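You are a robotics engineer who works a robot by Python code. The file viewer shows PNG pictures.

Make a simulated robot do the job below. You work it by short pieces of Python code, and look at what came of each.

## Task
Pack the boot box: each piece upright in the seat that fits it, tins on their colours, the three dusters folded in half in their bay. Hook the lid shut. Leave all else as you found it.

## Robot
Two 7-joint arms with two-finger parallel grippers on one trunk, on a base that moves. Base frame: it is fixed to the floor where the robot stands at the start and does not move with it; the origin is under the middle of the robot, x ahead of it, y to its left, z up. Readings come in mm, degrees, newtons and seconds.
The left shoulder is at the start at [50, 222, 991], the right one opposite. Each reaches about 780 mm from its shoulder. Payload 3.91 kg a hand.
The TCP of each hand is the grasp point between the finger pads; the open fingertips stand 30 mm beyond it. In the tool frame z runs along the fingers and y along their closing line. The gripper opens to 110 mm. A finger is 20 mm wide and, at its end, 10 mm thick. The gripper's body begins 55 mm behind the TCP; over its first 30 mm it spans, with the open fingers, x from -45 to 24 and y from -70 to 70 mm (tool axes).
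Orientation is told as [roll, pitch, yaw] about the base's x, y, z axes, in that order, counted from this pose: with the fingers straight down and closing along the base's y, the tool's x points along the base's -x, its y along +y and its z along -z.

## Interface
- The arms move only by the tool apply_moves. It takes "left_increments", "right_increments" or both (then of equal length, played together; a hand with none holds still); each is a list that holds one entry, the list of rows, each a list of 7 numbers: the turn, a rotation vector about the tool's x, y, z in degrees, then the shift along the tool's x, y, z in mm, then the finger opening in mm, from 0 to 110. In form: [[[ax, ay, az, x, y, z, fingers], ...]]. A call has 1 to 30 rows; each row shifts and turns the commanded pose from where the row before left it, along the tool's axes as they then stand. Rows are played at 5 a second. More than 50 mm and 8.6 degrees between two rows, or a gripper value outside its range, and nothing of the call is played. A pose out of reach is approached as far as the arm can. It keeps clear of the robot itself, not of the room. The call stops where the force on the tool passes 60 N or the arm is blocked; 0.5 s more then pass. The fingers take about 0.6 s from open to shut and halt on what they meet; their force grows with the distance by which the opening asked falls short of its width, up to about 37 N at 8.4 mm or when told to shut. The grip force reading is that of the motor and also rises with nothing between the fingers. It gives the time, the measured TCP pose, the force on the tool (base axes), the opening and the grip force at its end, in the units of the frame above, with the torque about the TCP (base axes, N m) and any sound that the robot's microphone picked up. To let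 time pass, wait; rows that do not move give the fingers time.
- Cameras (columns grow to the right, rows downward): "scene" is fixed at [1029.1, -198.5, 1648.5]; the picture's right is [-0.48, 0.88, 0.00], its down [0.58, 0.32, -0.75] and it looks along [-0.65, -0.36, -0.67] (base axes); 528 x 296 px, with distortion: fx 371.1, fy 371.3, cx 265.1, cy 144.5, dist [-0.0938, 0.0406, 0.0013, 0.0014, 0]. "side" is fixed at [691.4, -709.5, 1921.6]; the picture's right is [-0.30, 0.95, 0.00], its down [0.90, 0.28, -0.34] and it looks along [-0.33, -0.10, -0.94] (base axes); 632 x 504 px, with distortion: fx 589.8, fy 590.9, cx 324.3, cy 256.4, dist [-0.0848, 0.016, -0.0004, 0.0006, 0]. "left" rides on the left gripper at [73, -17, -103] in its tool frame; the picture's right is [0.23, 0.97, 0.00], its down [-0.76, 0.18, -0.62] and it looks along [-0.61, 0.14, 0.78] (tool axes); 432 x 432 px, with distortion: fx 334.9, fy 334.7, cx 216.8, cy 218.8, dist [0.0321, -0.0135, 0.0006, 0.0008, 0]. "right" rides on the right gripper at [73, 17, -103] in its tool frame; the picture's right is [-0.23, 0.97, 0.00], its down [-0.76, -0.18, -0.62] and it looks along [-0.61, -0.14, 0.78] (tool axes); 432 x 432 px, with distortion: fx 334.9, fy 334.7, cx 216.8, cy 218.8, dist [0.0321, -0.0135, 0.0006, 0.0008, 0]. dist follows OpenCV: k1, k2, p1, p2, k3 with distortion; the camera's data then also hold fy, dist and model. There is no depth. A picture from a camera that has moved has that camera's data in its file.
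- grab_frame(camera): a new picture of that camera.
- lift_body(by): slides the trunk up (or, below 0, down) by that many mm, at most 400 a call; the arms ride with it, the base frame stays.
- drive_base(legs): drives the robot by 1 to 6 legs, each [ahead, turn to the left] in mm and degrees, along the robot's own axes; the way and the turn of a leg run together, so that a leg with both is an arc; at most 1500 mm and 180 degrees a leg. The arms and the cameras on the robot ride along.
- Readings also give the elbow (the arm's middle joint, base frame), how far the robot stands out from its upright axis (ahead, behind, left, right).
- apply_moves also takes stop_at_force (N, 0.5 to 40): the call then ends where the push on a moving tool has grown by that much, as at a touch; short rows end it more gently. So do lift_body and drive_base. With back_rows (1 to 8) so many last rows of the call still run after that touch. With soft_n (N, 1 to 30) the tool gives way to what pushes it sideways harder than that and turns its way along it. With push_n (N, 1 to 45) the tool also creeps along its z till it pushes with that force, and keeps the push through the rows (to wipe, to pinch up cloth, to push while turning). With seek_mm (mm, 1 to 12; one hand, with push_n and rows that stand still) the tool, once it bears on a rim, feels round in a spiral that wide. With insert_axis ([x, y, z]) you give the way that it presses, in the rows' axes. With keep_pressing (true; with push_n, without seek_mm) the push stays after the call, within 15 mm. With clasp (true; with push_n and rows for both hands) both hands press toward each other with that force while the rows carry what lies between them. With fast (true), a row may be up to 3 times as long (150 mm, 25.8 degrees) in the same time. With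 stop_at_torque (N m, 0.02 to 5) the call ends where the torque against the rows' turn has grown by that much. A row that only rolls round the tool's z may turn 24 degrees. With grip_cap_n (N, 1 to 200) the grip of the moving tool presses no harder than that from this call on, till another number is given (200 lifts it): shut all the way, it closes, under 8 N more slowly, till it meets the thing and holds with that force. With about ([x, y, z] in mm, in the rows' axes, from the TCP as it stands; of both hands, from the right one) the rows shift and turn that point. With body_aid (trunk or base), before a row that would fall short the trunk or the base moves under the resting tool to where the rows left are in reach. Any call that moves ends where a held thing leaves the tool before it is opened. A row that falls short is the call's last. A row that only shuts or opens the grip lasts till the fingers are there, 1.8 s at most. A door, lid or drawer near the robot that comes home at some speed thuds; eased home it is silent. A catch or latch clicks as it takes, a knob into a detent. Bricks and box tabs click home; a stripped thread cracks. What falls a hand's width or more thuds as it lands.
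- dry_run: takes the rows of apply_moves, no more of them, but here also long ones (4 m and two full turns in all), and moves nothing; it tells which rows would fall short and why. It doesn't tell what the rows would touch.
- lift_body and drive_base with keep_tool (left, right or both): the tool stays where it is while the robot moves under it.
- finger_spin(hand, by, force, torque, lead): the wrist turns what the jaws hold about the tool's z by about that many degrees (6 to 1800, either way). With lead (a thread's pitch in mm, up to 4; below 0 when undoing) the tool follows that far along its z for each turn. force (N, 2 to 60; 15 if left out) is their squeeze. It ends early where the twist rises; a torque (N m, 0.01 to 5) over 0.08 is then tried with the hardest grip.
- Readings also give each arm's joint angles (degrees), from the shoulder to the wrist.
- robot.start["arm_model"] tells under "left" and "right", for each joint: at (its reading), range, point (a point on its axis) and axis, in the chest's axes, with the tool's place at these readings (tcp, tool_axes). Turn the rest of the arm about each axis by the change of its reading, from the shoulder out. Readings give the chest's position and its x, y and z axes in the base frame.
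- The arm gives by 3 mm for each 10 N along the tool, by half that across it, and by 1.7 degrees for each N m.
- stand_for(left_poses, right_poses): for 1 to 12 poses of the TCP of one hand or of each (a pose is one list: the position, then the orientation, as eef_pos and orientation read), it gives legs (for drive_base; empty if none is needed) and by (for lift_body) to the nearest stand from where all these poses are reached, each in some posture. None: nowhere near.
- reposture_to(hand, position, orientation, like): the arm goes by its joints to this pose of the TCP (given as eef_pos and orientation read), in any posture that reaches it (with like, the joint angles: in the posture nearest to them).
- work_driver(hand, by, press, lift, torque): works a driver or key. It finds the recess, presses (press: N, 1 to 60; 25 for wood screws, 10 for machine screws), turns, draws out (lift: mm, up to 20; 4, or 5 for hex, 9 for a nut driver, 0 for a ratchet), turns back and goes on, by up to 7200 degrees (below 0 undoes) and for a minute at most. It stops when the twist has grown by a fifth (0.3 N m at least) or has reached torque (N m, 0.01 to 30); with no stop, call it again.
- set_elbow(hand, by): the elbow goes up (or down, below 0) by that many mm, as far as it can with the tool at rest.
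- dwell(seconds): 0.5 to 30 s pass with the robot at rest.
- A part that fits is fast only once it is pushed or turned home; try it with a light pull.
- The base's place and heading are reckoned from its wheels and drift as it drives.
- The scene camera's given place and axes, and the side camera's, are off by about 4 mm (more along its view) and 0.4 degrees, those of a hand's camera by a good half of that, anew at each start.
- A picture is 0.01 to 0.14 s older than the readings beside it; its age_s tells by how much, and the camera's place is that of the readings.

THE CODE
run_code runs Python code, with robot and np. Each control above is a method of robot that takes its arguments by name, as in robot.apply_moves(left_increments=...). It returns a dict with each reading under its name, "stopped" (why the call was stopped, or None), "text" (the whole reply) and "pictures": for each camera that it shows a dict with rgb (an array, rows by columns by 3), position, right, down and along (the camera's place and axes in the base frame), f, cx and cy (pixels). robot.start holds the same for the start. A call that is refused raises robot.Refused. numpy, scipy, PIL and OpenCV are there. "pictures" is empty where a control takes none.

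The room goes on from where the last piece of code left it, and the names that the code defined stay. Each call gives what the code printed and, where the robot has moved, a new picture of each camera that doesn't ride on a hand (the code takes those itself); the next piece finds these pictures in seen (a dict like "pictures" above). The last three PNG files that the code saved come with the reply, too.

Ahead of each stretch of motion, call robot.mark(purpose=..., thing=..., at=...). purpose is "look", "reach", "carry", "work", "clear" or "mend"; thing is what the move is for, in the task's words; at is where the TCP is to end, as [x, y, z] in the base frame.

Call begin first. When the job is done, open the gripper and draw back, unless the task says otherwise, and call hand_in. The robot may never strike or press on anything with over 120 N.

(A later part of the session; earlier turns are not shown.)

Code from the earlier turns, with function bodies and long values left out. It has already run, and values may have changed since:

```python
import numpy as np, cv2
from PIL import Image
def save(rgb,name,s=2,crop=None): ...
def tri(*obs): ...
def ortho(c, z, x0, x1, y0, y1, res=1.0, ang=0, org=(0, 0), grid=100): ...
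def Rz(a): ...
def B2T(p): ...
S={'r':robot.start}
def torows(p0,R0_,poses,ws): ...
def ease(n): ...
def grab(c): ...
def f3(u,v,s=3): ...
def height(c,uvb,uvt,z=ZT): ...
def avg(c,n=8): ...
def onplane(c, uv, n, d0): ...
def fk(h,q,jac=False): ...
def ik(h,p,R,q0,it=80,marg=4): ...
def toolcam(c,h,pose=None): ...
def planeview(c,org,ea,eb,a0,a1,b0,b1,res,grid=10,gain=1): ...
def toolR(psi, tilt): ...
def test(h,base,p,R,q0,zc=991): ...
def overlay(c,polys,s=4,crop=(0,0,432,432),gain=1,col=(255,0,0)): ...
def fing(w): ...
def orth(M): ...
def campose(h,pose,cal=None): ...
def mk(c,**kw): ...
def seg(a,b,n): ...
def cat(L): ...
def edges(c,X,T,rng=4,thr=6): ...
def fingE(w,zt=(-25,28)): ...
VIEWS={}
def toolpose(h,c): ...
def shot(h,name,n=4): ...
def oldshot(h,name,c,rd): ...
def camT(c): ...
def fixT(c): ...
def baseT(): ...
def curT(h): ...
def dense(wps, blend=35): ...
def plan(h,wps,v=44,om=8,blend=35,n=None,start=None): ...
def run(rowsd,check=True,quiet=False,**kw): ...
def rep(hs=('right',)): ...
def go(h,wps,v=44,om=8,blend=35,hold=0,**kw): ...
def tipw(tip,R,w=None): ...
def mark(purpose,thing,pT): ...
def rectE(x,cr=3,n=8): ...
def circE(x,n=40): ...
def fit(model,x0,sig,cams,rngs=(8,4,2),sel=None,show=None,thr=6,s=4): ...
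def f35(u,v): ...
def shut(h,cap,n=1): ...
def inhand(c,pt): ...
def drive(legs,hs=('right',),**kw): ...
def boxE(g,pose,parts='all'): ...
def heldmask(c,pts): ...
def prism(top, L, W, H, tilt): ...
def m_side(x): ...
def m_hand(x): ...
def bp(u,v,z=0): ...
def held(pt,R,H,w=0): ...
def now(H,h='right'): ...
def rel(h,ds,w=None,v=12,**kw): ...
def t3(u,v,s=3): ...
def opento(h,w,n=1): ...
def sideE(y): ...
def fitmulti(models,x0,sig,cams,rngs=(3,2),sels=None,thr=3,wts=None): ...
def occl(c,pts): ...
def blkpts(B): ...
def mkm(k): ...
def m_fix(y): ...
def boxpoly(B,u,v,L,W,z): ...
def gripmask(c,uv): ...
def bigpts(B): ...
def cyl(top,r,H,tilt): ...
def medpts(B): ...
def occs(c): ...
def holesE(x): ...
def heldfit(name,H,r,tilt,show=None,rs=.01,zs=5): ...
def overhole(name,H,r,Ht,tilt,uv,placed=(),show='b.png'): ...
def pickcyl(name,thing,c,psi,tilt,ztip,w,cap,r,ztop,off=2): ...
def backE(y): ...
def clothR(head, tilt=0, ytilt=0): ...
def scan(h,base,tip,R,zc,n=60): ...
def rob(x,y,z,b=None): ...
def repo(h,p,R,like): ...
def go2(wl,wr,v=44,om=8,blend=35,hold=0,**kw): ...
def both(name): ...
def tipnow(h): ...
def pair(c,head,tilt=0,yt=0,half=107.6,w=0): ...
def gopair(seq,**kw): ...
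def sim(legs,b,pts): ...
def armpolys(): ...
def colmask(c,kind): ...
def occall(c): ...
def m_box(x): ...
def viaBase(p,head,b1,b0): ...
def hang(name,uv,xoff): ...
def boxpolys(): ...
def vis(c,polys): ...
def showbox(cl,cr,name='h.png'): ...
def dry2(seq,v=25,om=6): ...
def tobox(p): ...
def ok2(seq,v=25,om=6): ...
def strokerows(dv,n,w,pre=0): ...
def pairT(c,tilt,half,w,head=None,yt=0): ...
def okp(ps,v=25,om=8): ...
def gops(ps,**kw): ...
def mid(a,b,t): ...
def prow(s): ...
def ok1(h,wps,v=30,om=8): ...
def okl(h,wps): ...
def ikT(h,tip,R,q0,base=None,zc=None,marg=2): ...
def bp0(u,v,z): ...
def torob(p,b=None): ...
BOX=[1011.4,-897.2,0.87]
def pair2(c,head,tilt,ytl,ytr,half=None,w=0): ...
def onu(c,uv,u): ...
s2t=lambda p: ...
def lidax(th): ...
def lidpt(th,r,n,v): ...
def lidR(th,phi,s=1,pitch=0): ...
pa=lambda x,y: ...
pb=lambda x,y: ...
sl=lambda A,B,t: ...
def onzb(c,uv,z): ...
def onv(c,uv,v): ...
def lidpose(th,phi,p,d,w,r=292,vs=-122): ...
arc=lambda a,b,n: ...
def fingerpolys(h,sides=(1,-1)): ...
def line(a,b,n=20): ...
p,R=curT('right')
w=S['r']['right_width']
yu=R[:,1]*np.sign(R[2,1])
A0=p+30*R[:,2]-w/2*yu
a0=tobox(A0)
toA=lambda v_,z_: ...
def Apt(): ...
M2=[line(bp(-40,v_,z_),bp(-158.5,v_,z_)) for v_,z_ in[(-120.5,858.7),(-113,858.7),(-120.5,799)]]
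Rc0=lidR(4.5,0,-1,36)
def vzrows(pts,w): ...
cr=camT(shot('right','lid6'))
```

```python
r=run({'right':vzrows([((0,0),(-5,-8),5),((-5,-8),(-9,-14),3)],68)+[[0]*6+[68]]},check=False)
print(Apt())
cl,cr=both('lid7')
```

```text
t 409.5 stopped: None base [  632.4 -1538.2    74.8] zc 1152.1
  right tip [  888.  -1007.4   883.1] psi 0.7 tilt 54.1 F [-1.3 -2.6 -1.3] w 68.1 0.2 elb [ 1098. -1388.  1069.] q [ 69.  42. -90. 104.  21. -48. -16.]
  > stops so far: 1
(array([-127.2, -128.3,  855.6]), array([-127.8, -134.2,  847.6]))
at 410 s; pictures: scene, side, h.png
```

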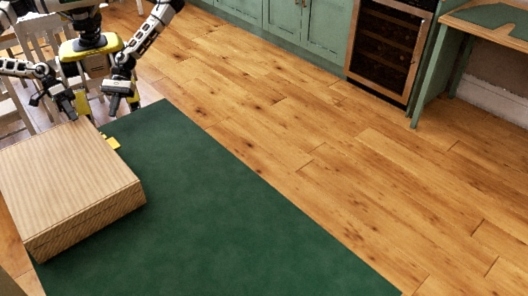

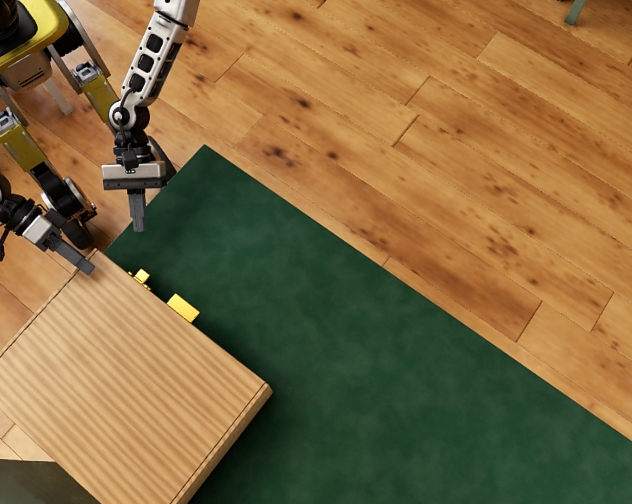

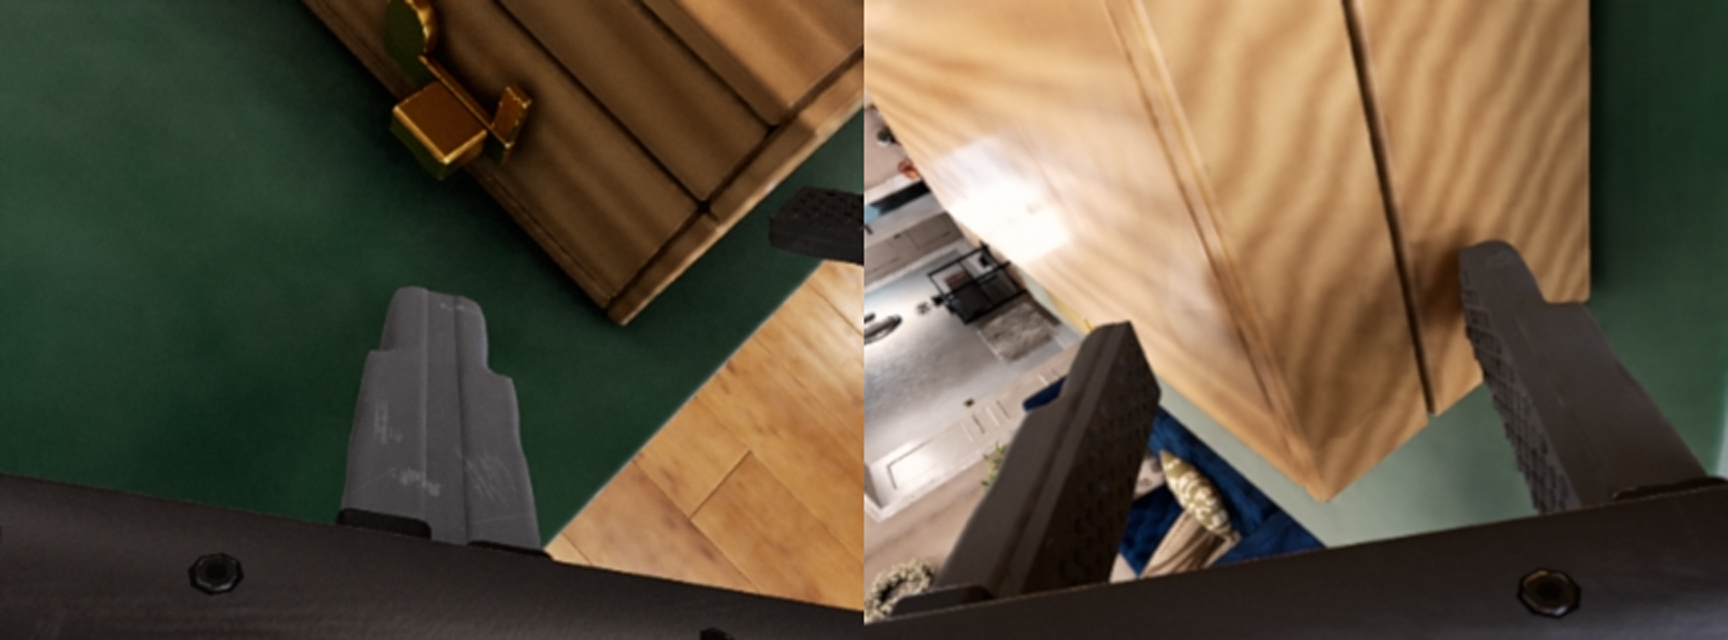

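```python
c0=camT(VIEWS['lid0L']);c1=camT(VIEWS['lid1L'])
pa=lambda x,y:(75+x/6-.42,65+y/6-.42);pb=lambda x,y:(170+x/8-.44,y/8-.44)
for nm,a_,b_ in [('tab front top right',(760,88),(425,655)),('tab front top left',(942,102),(208,438)),('tab root top right',(728,242),(592,535)),('tab root top left',(908,252),(385,325)),('nose top front right',(718,312),(738,432)),('nose top front left',(785,310),(665,350)),('arm end top',(672,258),(668,582))]:
    X,e=tri((c0,pa(*a_)),(c1,pb(*b_)));print(nm,tobox(X),e)
def hookpolys(pv,al,ut=-186.7,rb=10):
    a=np.radians(al);f=lambda u,r,t:bp(u,pv[0]-r*np.cos(a)+t*np.sin(a),pv[1]+r*np.sin(a)+t*np.cos(a))
    P=[np.array([f(u,r,t) for r,t in[(r0,-4.3),(r1,-4.3),(r1,4.3),(r0,4.3),(r0,-4.3)]]) for u in(ut,-168) for r0,r1 in[(-27.3+0-pv[0] if False else pv[0]+27.3,pv[0]+52)]]
    P.append(np.array([bp(-167.5,pv[0]+rb*np.cos(t),pv[1]+rb*np.sin(t)) for t in np.linspace(0,2*np.pi,30)]))
    P.append(np.array([f(-167,r,t) for r,t in[(pv[0]+51,4.3),(pv[0]+51,20),(pv[0]+59.5,20),(pv[0]+59.5,-4.3)]]))
    return P
PV=[-8,830.3]
Image.fromarray(np.hstack([overlay(c1,hookpolys(PV,0),7,(170,0,290,110),gain=1.5,col=(0,255,255)),overlay(c0,hookpolys(PV,0),7,(170,50,290,160),gain=1.5,col=(0,255,255))])).save('a.png')
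si=fixT(avg('side',10));Image.fromarray(ortho(si,870,780,850,-990,-760,.2,grid=20)).save('b.png')
```

```text
tab front top right [-186.4  -51.8  835.5] [0.3, 0.3]
tab front top left [-187.4  -29.3  836.9] [0.0, 0.0]
tab root top right [-168.5  -51.9  835.5] [0.4, 0.4]
tab root top left [-169.6  -29.4  837.5] [0.3, 0.3]
nose top front right [-166.5  -58.9  850.6] [0.5, 0.5]
nose top front left [-168.3  -52.1  853.2] [0.4, 0.4]
arm end top [-165.5  -57.9  834.1] [0.5, 0.5]
at 410 s; pictures: a.png, b.png
```

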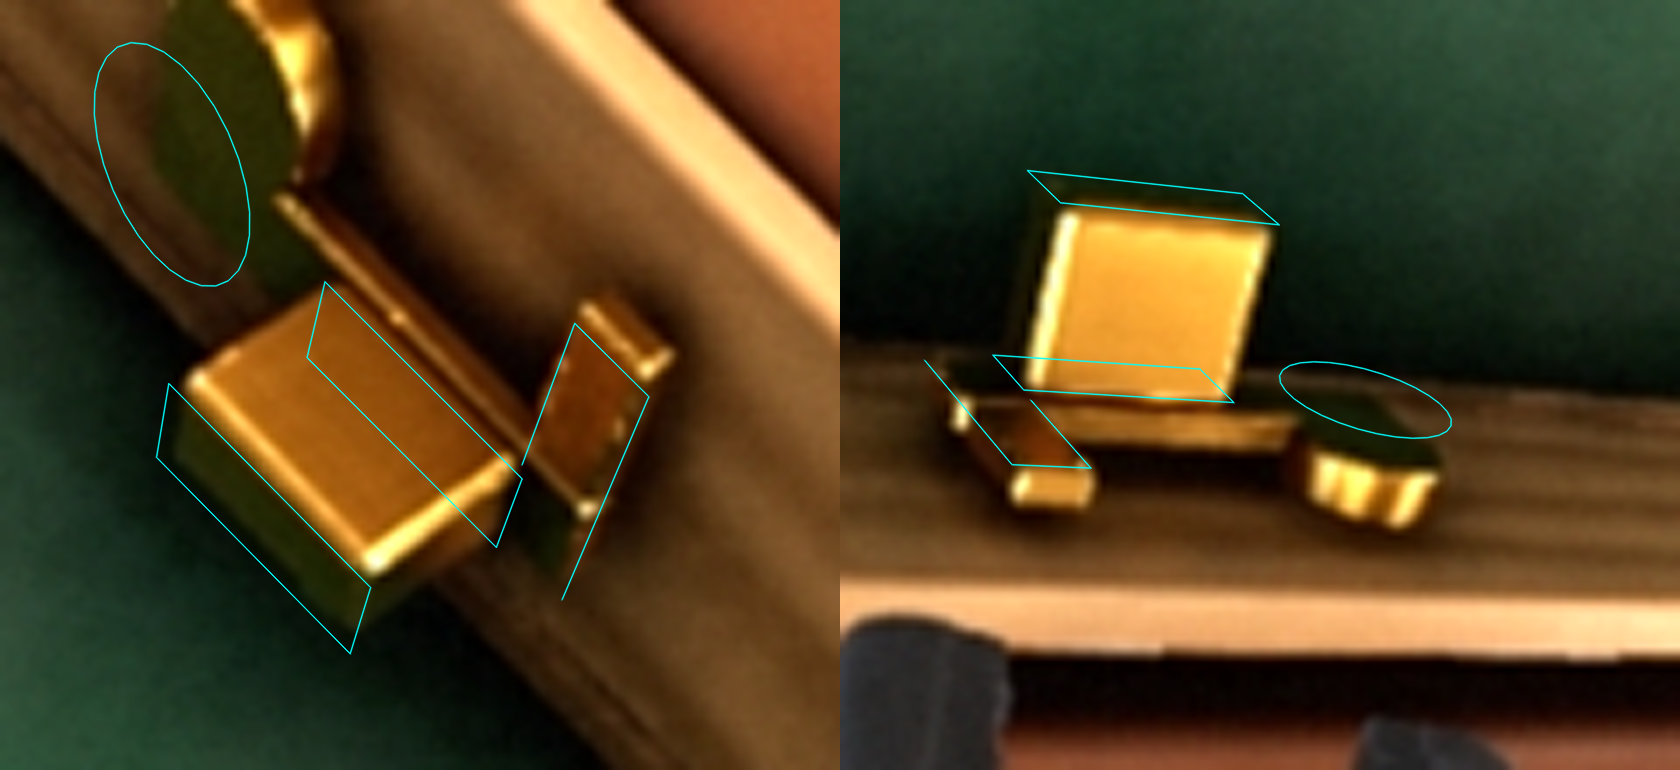

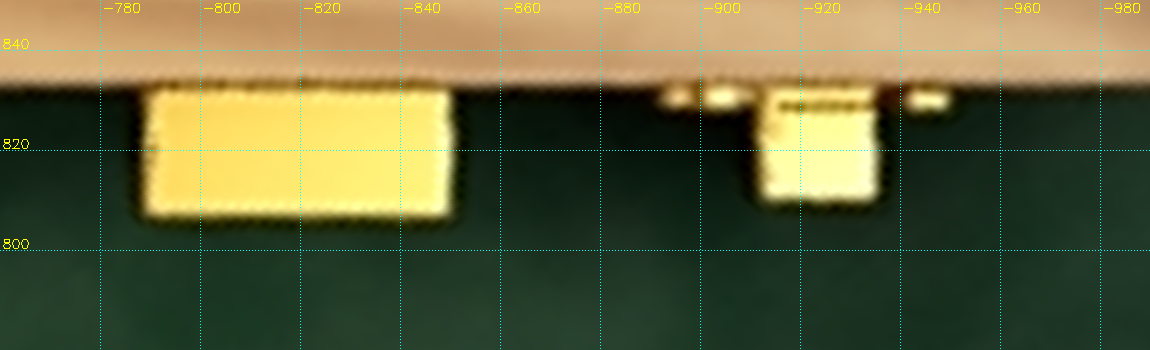

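```python
rep(['left','right'])
X,e=tri((c0,(244.4,111.7)),(c1,(202.2,16)));print('boss',tobox(X),e)
PV=[-11.5,832]
def hookpolys(pv,al,ut=-185,ur=-166,rb=9.5):
    a=np.radians(al);f=lambda u,r,t:bp(u,pv[0]-r*np.cos(a)+t*np.sin(a),pv[1]+r*np.sin(a)+t*np.cos(a))
    r0,r1=pv[0]+27.5,pv[0]+51.5
    P=[np.array([f(u,r,t) for r,t in[(r0,-5.5),(r1,-5.5),(r1,2.5),(r0,2.5),(r0,-5.5)]]) for u in(ut,ur)]
    P.append(np.array([bp(ur+.5,pv[0]+rb*np.cos(t),pv[1]+rb*np.sin(t)) for t in np.linspace(0,2*np.pi,30)]))
    P.append(np.array([f(ur+1,r,t) for r,t in[(pv[0]+50,2.5),(pv[0]+50,18),(pv[0]+58.5,18),(pv[0]+58.5,-5.5)]]))
    return P
Image.fromarray(np.hstack([overlay(c1,hookpolys(PV,0),7,(170,0,290,110),gain=1.5,col=(0,255,255)),overlay(c0,hookpolys(PV,0),7,(170,50,290,160),gain=1.5,col=(0,255,255))])).save('a.png')
```

```text
t 409.5 stopped: None base [  632.4 -1538.2    74.8] zc 1152.1
  left tip [ 772.9 -993.5  861.8] psi 39.0 tilt 56.0 F [1.5 1.5 3.9] w 0.0 28.8 elb [  394. -1136.  1145.] q [  91.   26. -124.   98.    7.  -31.  -80.]
  right tip [  888.  -1007.4   883.1] psi 0.7 tilt 54.1 F [-1.3 -2.6 -1.3] w 68.1 0.2 elb [ 1098. -1388.  1069.] q [ 69.  42. -90. 104.  21. -48. -16.]
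  > stops so far: 1
boss [-167.3  -13.3  839.8] [0.1, 0.1]
at 410 s; pictures: a.png
```

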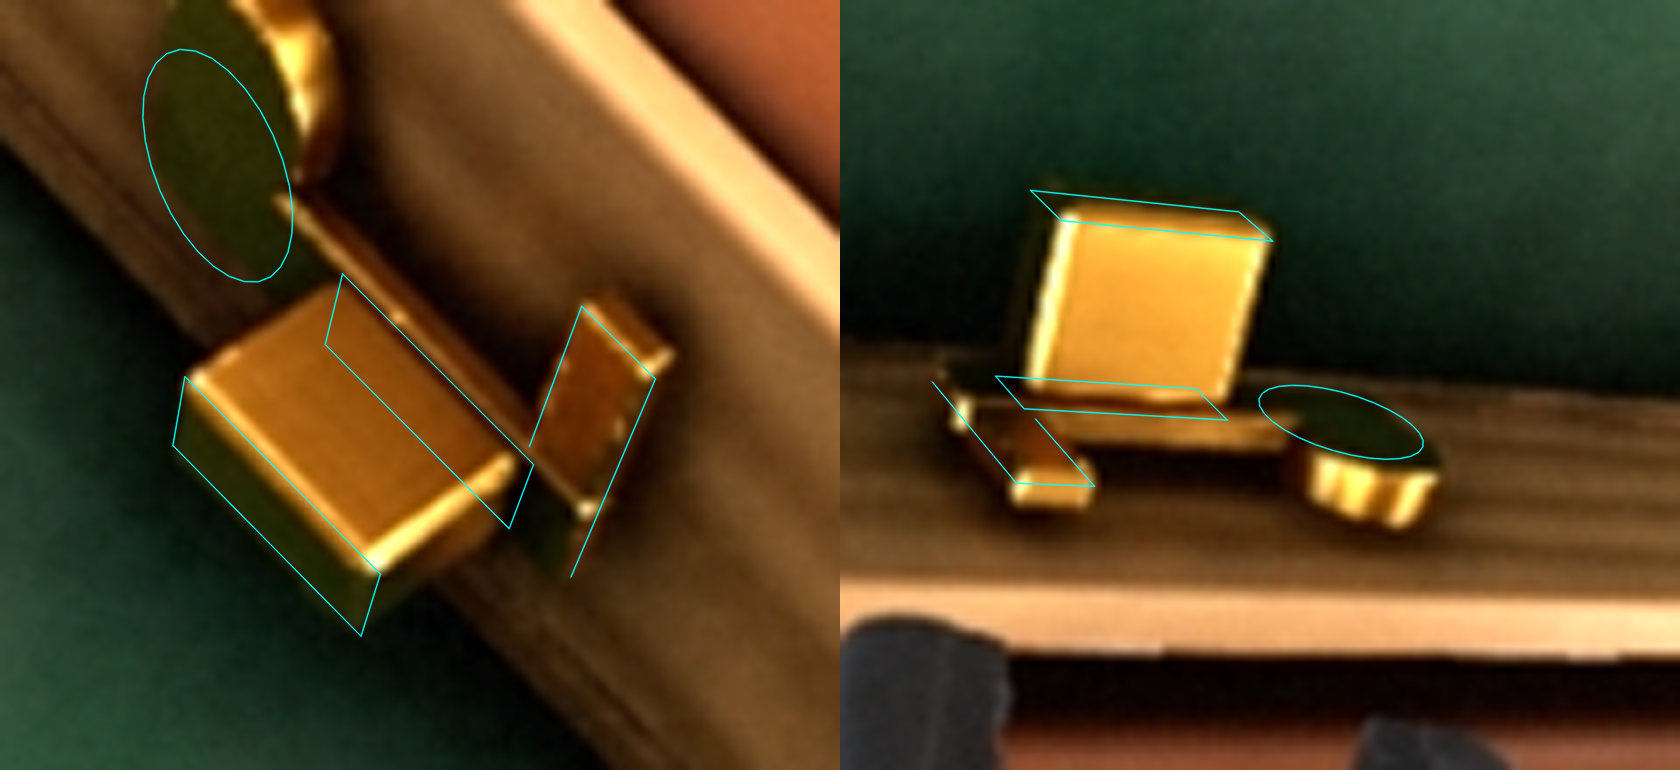

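```python
PV=[-13,838]
RH=toolR(38+BOX[2],56);off=np.array([-2.4,12.1,8.3])
def Qtip(v_,z_,u=-178): return tipw(bp(u,v_-off[1],z_-off[2]),RH,0)
def Qa(al,r_=27): 
    a=np.radians(al);return (PV[0]-r_*np.cos(a)-11.5*np.sin(a),PV[1]+r_*np.sin(a)-11.5*np.cos(a))
pre=tipw(bp(-178-17,-54-13.5,815),RH,0)
pR,Rr0=curT('right')
wr=[(pR+Rz(BOX[2])@[5,-35,25],Rr0,68),(pR+Rz(BOX[2])@[95,-95,75],Rr0,68)]
wl=[tipw(bp(-215,-80,832),RH,0),pre]
arcH=[Qtip(-42,820.5)]+[Qtip(*Qa(a)) for a in(15,30,45,60,75,90,98)]
print(ok1('left',wl+arcH,20,8))
mark('reach','hook',pre[0])
r=go2(wl,wr,v=25,om=8,blend=15)
cl=camT(shot('left','hk1'))
def hookpolys(pv,al,ut=-185.5,ur=-167.5,rb=9.5):
    a=np.radians(al);f=lambda u,r,t:bp(u,pv[0]-r*np.cos(a)+t*np.sin(a),pv[1]+r*np.sin(a)+t*np.cos(a))
    P=[np.array([f(u,r,t) for r,t in[(14.5,-11.5),(38.5,-11.5),(38.5,-3.5),(14.5,-3.5),(14.5,-11.5)]]) for u in(ut,ur)]
    P.append(np.array([bp(ur+.5,pv[0]+rb*np.cos(t),pv[1]+rb*np.sin(t)) for t in np.linspace(0,2*np.pi,30)]))
    P.append(np.array([f(ur+1,r,t) for r,t in[(37,-3.5),(37,12),(45.5,12),(45.5,-11.5)]]))
    return P
Image.fromarray(overlay(cl,hookpolys(PV,0),4,(110,0,370,220),gain=1.4,col=(0,255,255))).save('h.png')
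```

```text
9 every row is in reach
t 412.4 stopped: None base [  632.4 -1538.2    74.8] zc 1152.2
  left tip [ 817.6 -966.5  815. ] psi 38.5 tilt 56.0 F [2.8 3.  3.6] w 0.0 28.9 elb [  446. -1138.  1103.] q [  82.   16. -122.   79.    5.  -24.  -79.]
  right tip [  984.6 -1100.6   957.7] psi 0.7 tilt 54.1 F [-3.2 -3.  -3.3] w 68.1 0.1 elb [ 1156. -1515.  1128.] q [ 78.  72. -90. 124.  37. -42. -29.]
  > stops so far: 1
at 412 s; pictures: scene, side, h.png
```

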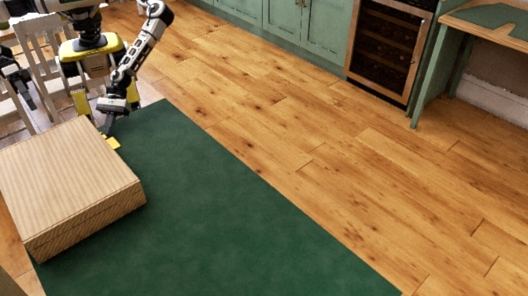

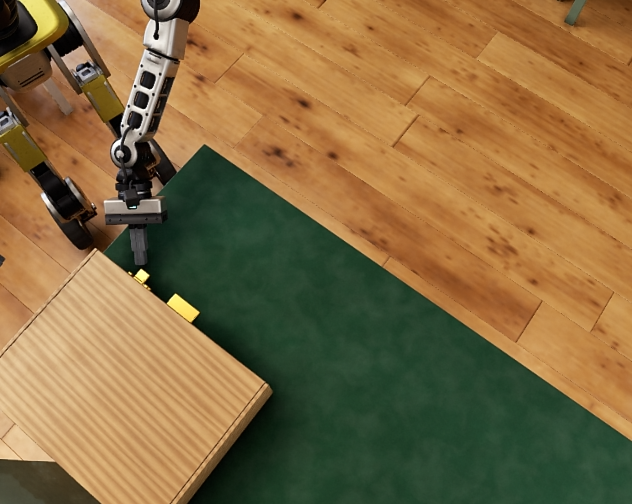

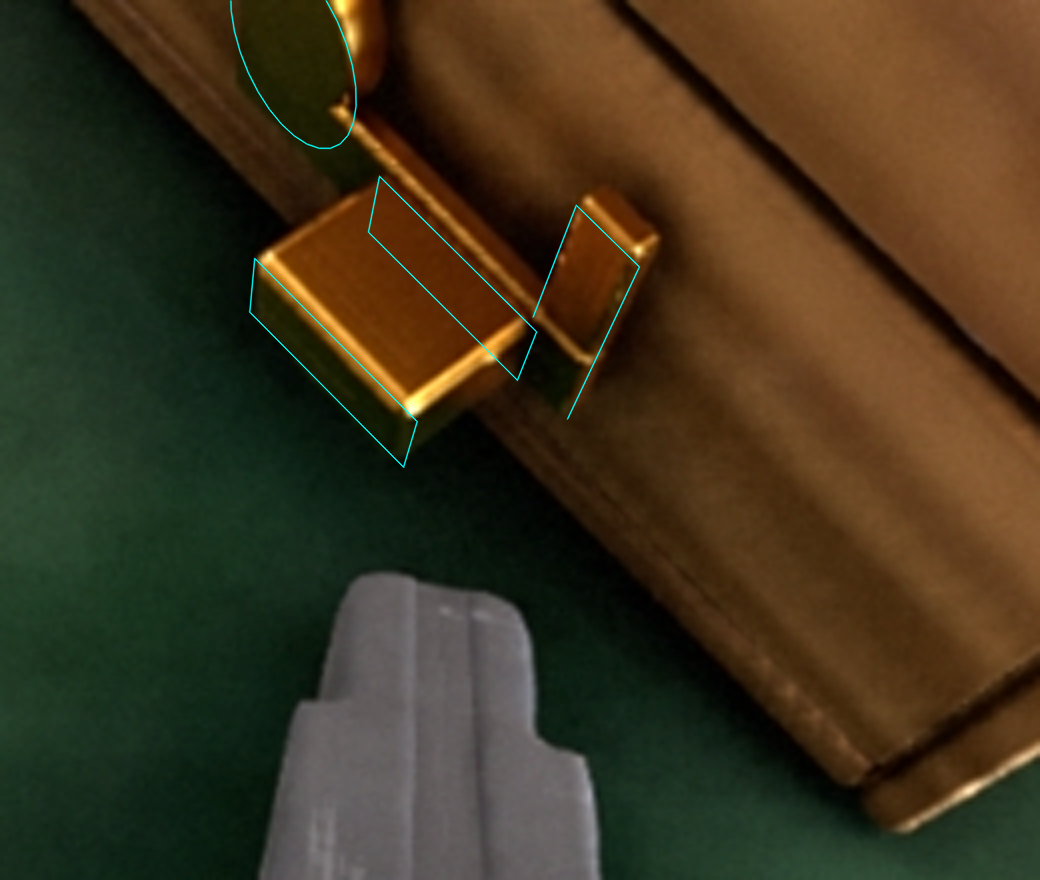

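```python
wps=[Qtip(-42,821)]+[Qtip(*Qa(a)) for a in(15,30,45,60,72)]
mark('work','hook',Qtip(*Qa(90))[0])
r=go('left',wps,v=5,om=4,blend=3,stop_at_force=10)
p,R=curT('left');print(tobox(p+30*R[:,2])+off)
cl=camT(shot('left','hk2'))
Image.fromarray(overlay(cl,hookpolys(PV,72),4,(110,0,370,220),gain=1.4,col=(0,255,255))).save('h.png')
```

```text
t 414.9 stopped: stopped in row 10 (left hand): the force on the tool changed by as much as was asked; the commanded pose now lies on the row's line, as far along as the tool got base [  632.4 -1538.3    74.8] zc 1152.2
  left tip [ 833.6 -957.   821.1] psi 39.3 tilt 55.7 F [2.5 1.8 1.1] w 0.0 28.5 elb [  464. -1138.  1110.] q [  84.   12. -124.   74.    9.  -22.  -80.]
  > stops so far: 1
  > stopped in row 10 (left hand): the force on the tool changed by as much as was asked; the commanded pose now lies on the row's line, as far along as the tool got
[-181.1  -45.   829.4]
at 415 s; pictures: scene, side, h.png
```

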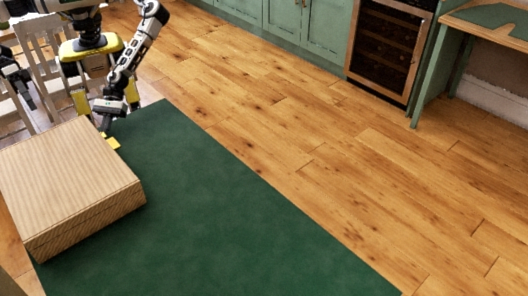

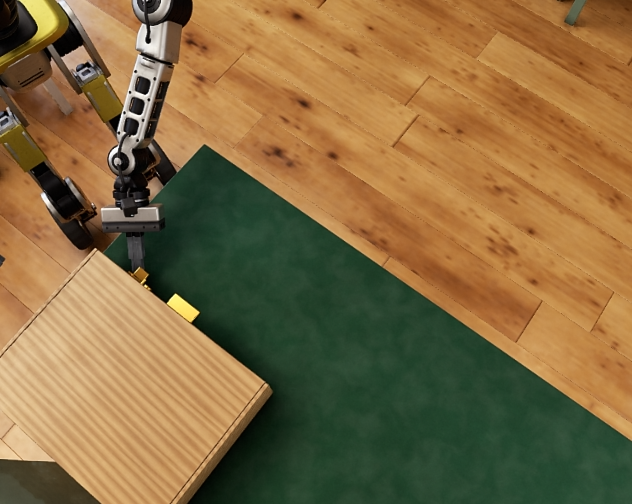

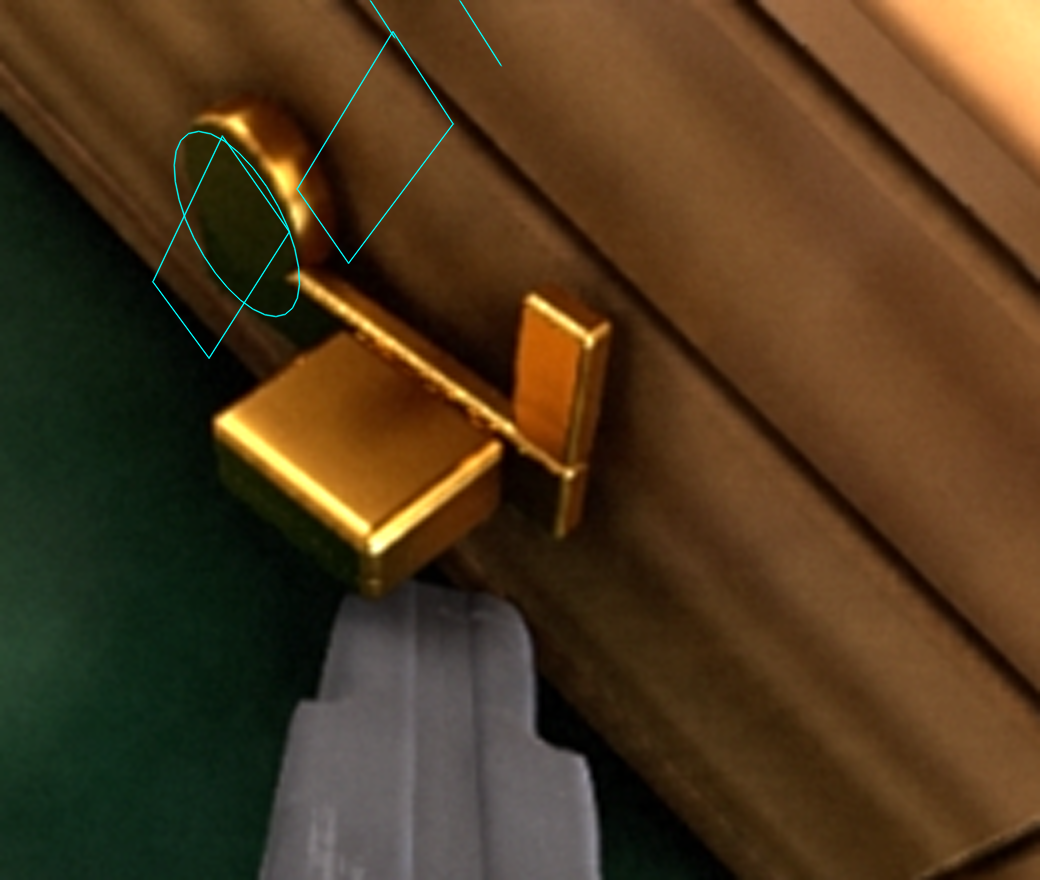

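```python
si0=fixT(avg('side',6))
wps=[Qtip(*Qa(a,30),u=-177) for a in(22,35,48,60,70)]
r=go('left',wps,v=4.5,om=4,blend=3,stop_at_force=22)
p,R=curT('left');print(tobox(p+30*R[:,2])+off)
cl=camT(shot('left','hk3'))
Image.fromarray(overlay(cl,hookpolys(PV,65),4,(110,0,370,220),gain=1.4,col=(0,255,255))).save('h.png')
si=fixT(avg('side',6))
g=lambda c:cv2.cvtColor(c['rgb'][340:500,170:290],cv2.COLOR_RGB2GRAY).astype('f4')
print(cv2.phaseCorrelate(g(si0),g(si)))
```

```text
t 417.1 stopped: None base [  632.1 -1538.4    74.8] zc 1152.2
  left tip [ 834.1 -948.8  852.6] psi 38.8 tilt 55.8 F [-3.9 -2.2  2.4] w 0.0 28.7 elb [  465. -1135.  1139.] q [  90.   12. -126.   76.   14.  -21.  -80.]
  > stops so far: 1
[-180.5  -36.8  860.9]
((-0.015601067905208765, -0.01908158832384288), 0.9974788346886635)
at 417 s; pictures: scene, side, h.png
```

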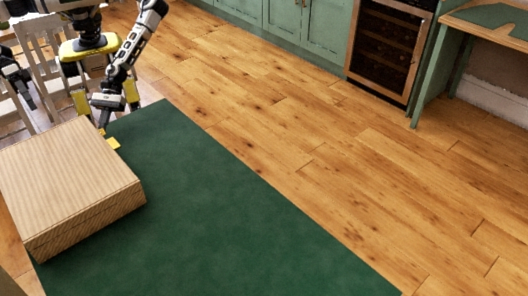

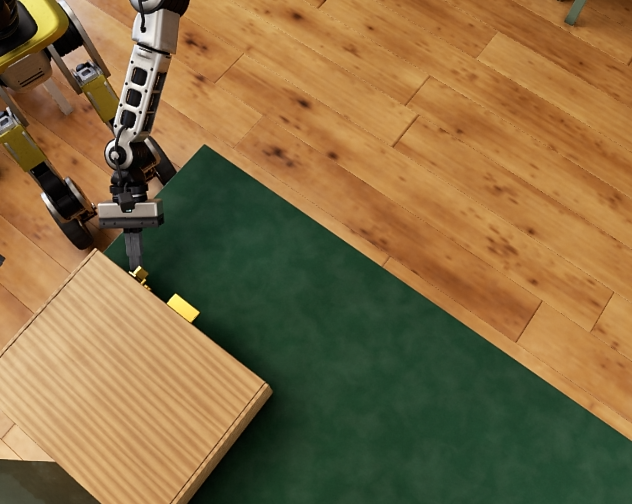

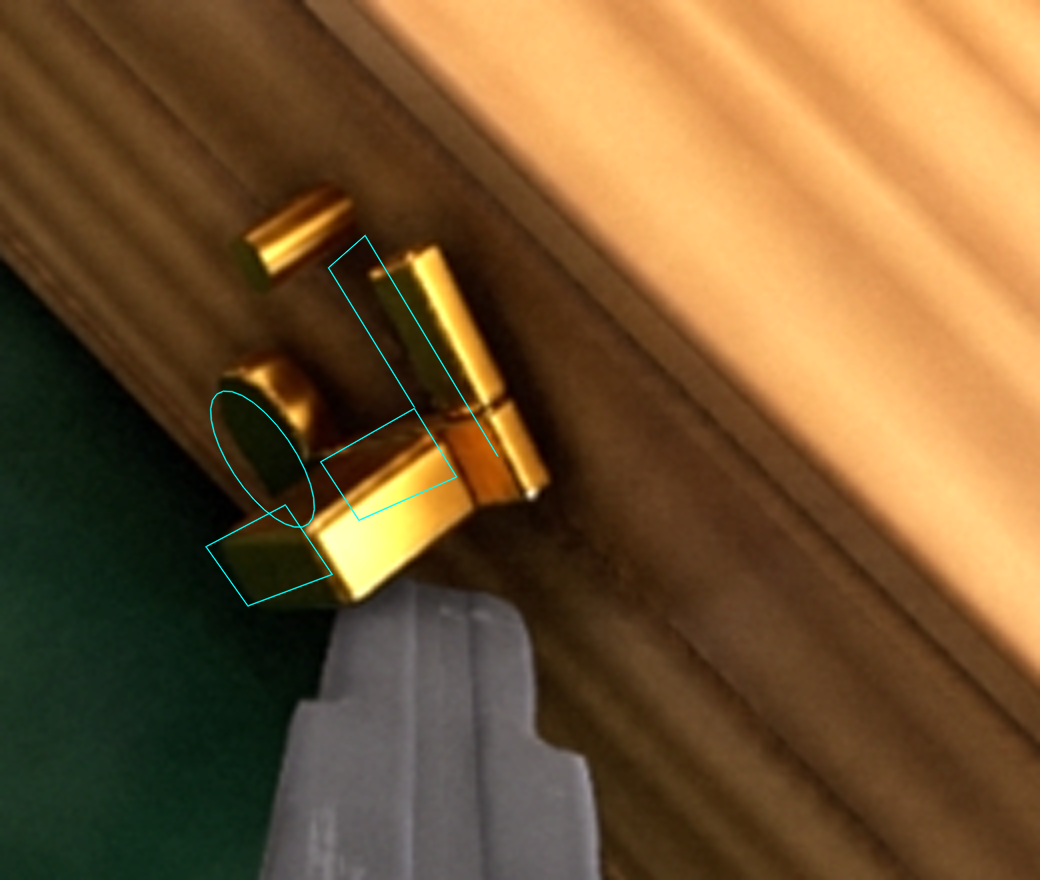

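```python
print('pin root',onu(cl,(110+340/4,200/4),-157.5),'pin end',onu(cl,(110+256/4,262/4),-172),'nose tip',onu(cl,(110+372/4,274/4),-166.5),onu(cl,(110+412/4,258/4),-166.5),'boss',onu(cl,(110+262/4,435/4),-166))
p,R=curT('left')
wps=[Qtip(*Qa(a,29),u=-176) for a in(78,86,94,102)]
r=go('left',wps,v=2.5,om=4,blend=2,stop_at_force=14)
p,R=curT('left');print(tobox(p+30*R[:,2])+off)
cl=camT(shot('left','hk4'))
Image.fromarray(overlay(cl,hookpolys(PV,90),5,(130,20,330,200),gain=1.4,col=(0,255,255))).save('h.png')
si=fixT(avg('side',6));print(cv2.phaseCorrelate(g(si0),g(si)))
```

```text
pin root [-157.5  -11.   873.4] pin end [-172.   -13.5  876.7] nose tip [-166.5  -23.3  880.9] [-166.5  -27.3  886.8] boss [-166.   -11.9  841. ]
t 419.5 stopped: None base [  631.8 -1539.6    74.8] zc 1152.2
  left tip [ 836.1 -933.3  862.6] psi 38.7 tilt 56.0 F [-4.7 -8.9  5.6] w 0.0 28.3 elb [  472. -1136.  1146.] q [  91.   10. -128.   73.   17.  -18.  -81.]
  > stops so far: 1
[-178.2  -21.3  870.9]
((0.0008640734972829023, 0.012154934554956753), 0.9912526791294416)
at 420 s; pictures: scene, side, h.png
```

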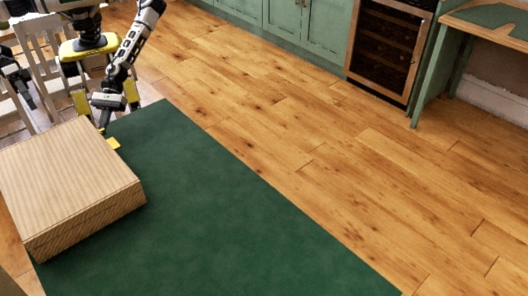

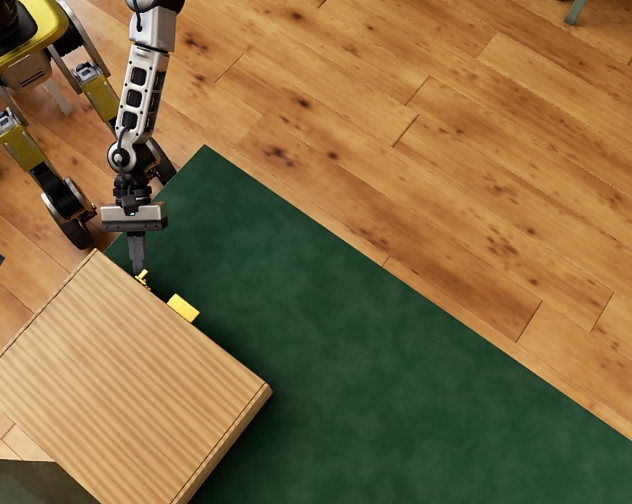

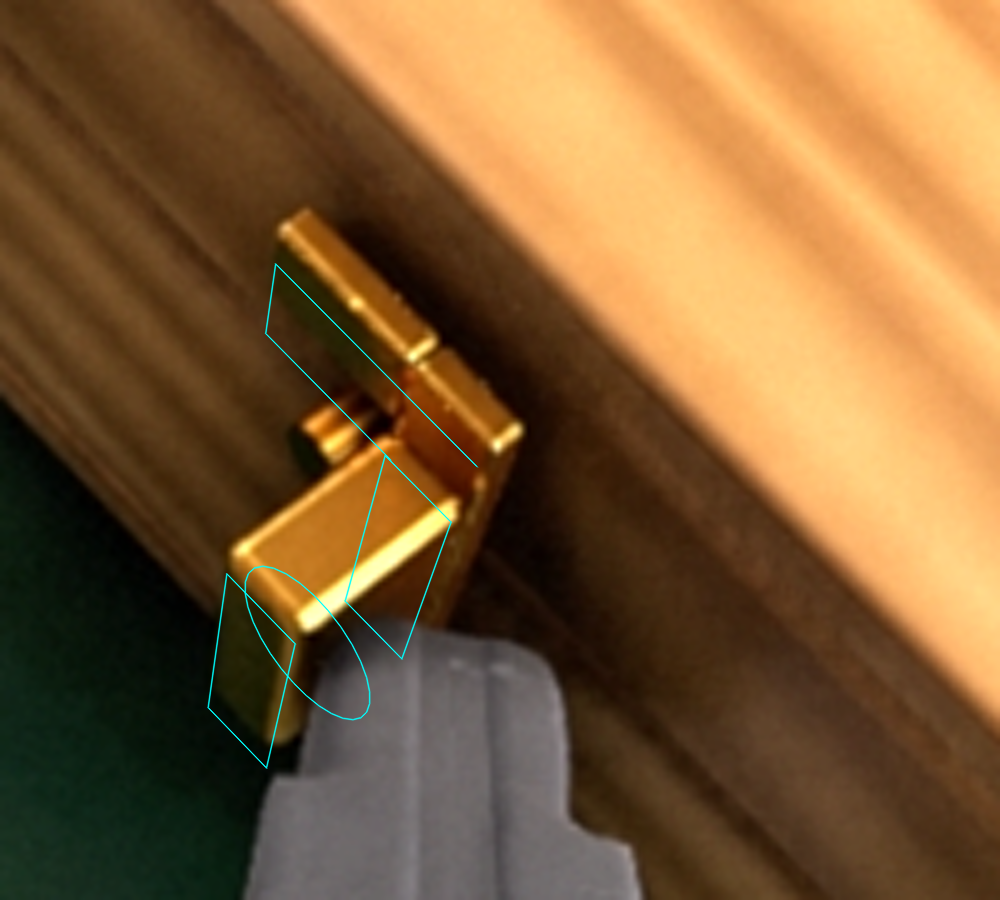

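```python
p,R=curT('left');d=R.T@(Rz(BOX[2])@[0,1.2,0])
r=run({'left':[[0,0,0,*map(float,d),0]]*3+[[0]*6+[0]]},check=False,stop_at_force=7)
p,R=curT('left');print(tobox(p+30*R[:,2])+off)
c4=cl;cl=camT(shot('left','hk5'))
Image.fromarray(np.hstack([overlay(c,hookpolys(PV,90),6,(155,45,265,190),gain=1.4,col=(0,255,255)) for c in(c4,cl)])).save('h.png')
si=fixT(avg('side',6));print(cv2.phaseCorrelate(g(si0),g(si)))
```

```text
t 420.5 stopped: None base [  631.6 -1539.7    74.8] zc 1152.2
  left tip [ 836.1 -932.5  862.7] psi 38.7 tilt 55.8 F [ -7.  -12.8   4.9] w 0.0 28.6 elb [  473. -1136.  1147.] q [  92.   10. -128.   72.   18.  -17.  -81.]
  > stops so far: 1
[-178.2  -20.5  871. ]
((-0.013406985668353855, 0.00633174968210426), 0.9986010233561198)
at 421 s; pictures: scene, side, h.png
```

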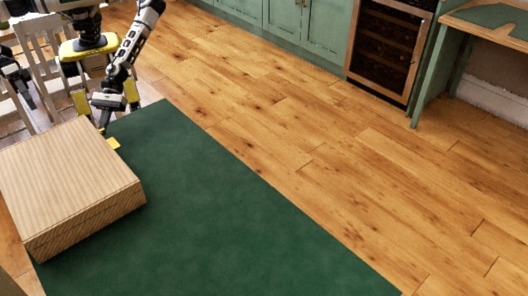

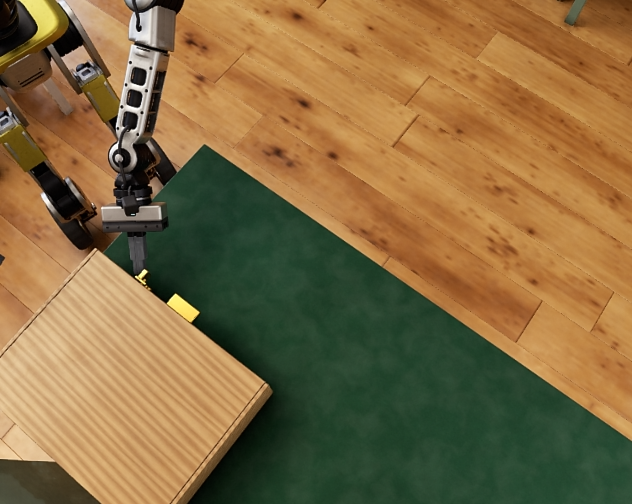

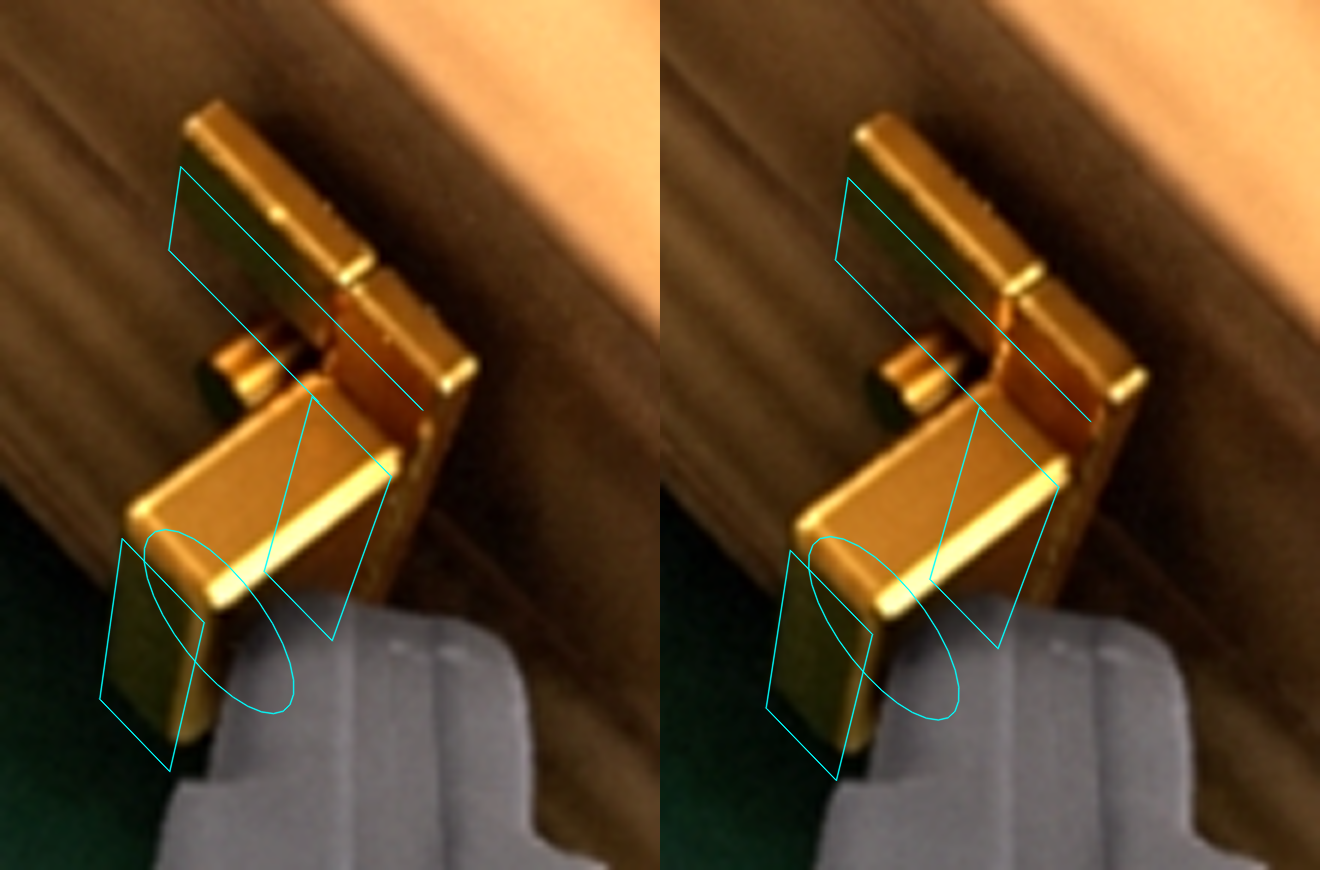

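```python
p,R=curT('left');Bz=Rz(BOX[2])
wps=[(p+Bz@[-8,-20,0],R,0),(p+Bz@[-45,-45,25],R,10),(p+Bz@[-95,-55,85],R,70)]
mark('clear','hook',wps[-1][0])
r=go('left',wps,v=20,om=6,blend=12)
cl=camT(shot('left','hk6'));cr=camT(shot('right','end'))
save(np.clip(255*(cl['rgb']/255.)**.75,0,255).astype('u1'),'h.png',3,(0,0,432,300))
si=fixT(avg('side',10));print(cv2.phaseCorrelate(g(si0),g(si)))
save(si['rgb'],'side.png',7,(100,240,220,340))
save(cr['rgb'],'a.png',2,(0,0,432,300))
```

```text
t 423.2 stopped: None base [  632.4 -1538.2    74.8] zc 1152.2
  left tip [ 742.9 -982.5  945.7] psi 38.9 tilt 56.2 F [1.3 3.1 3.8] w 69.6 0.0 elb [  364. -1149.  1224.] q [ 109.   31. -130.  106.   19.  -26.  -82.]
  > stops so far: 1
((-0.014842645847167546, -0.015851980309363967), 0.9857216354211171)
at 423 s; pictures: scene, side, h.png, side.png, a.png
```

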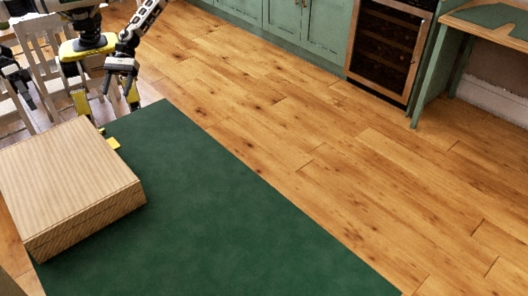

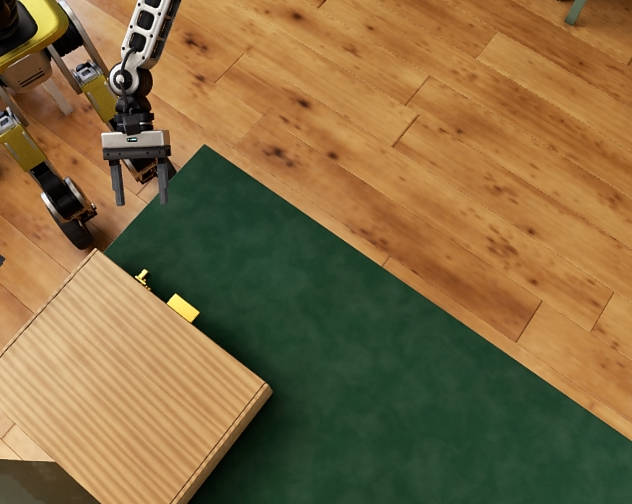

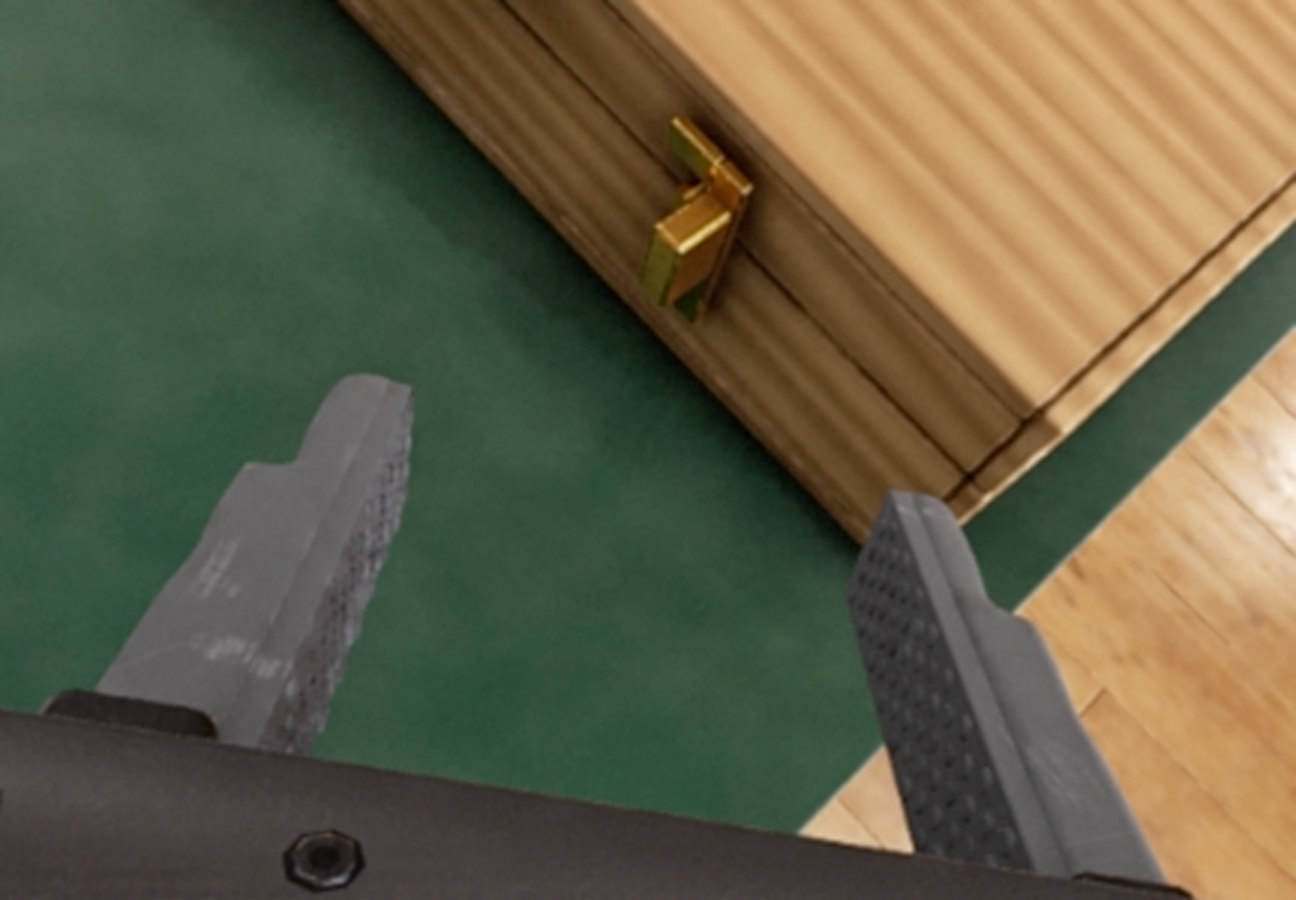

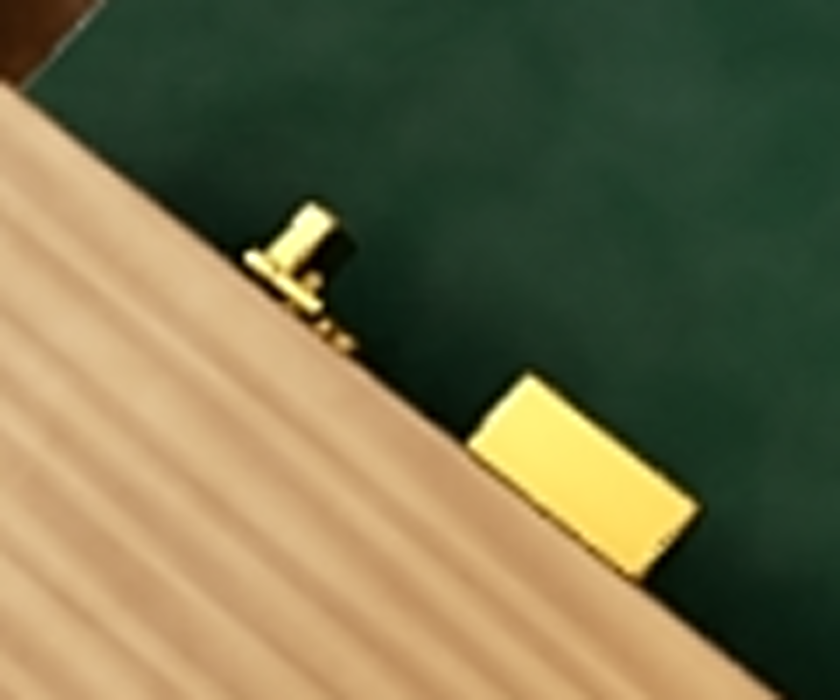

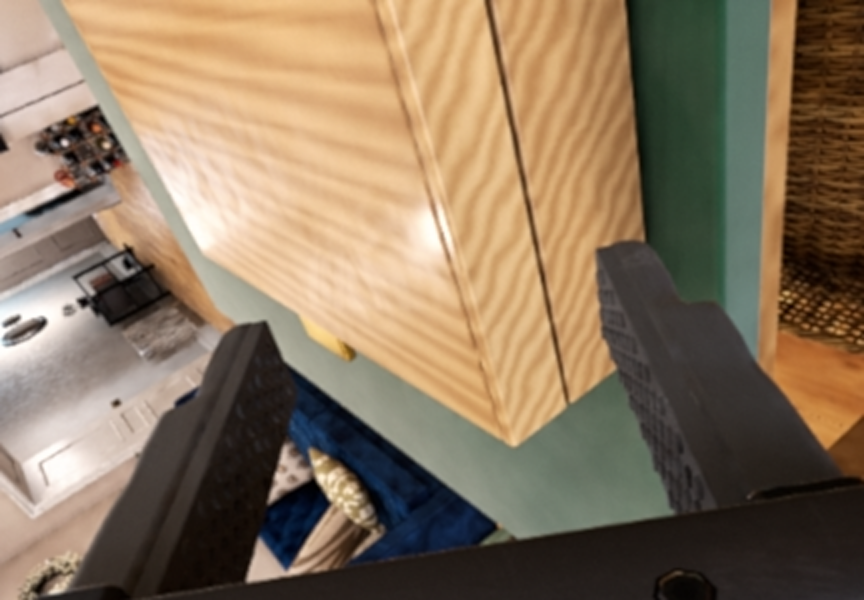

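Request:
hand_in()

```text
Handed in.
```

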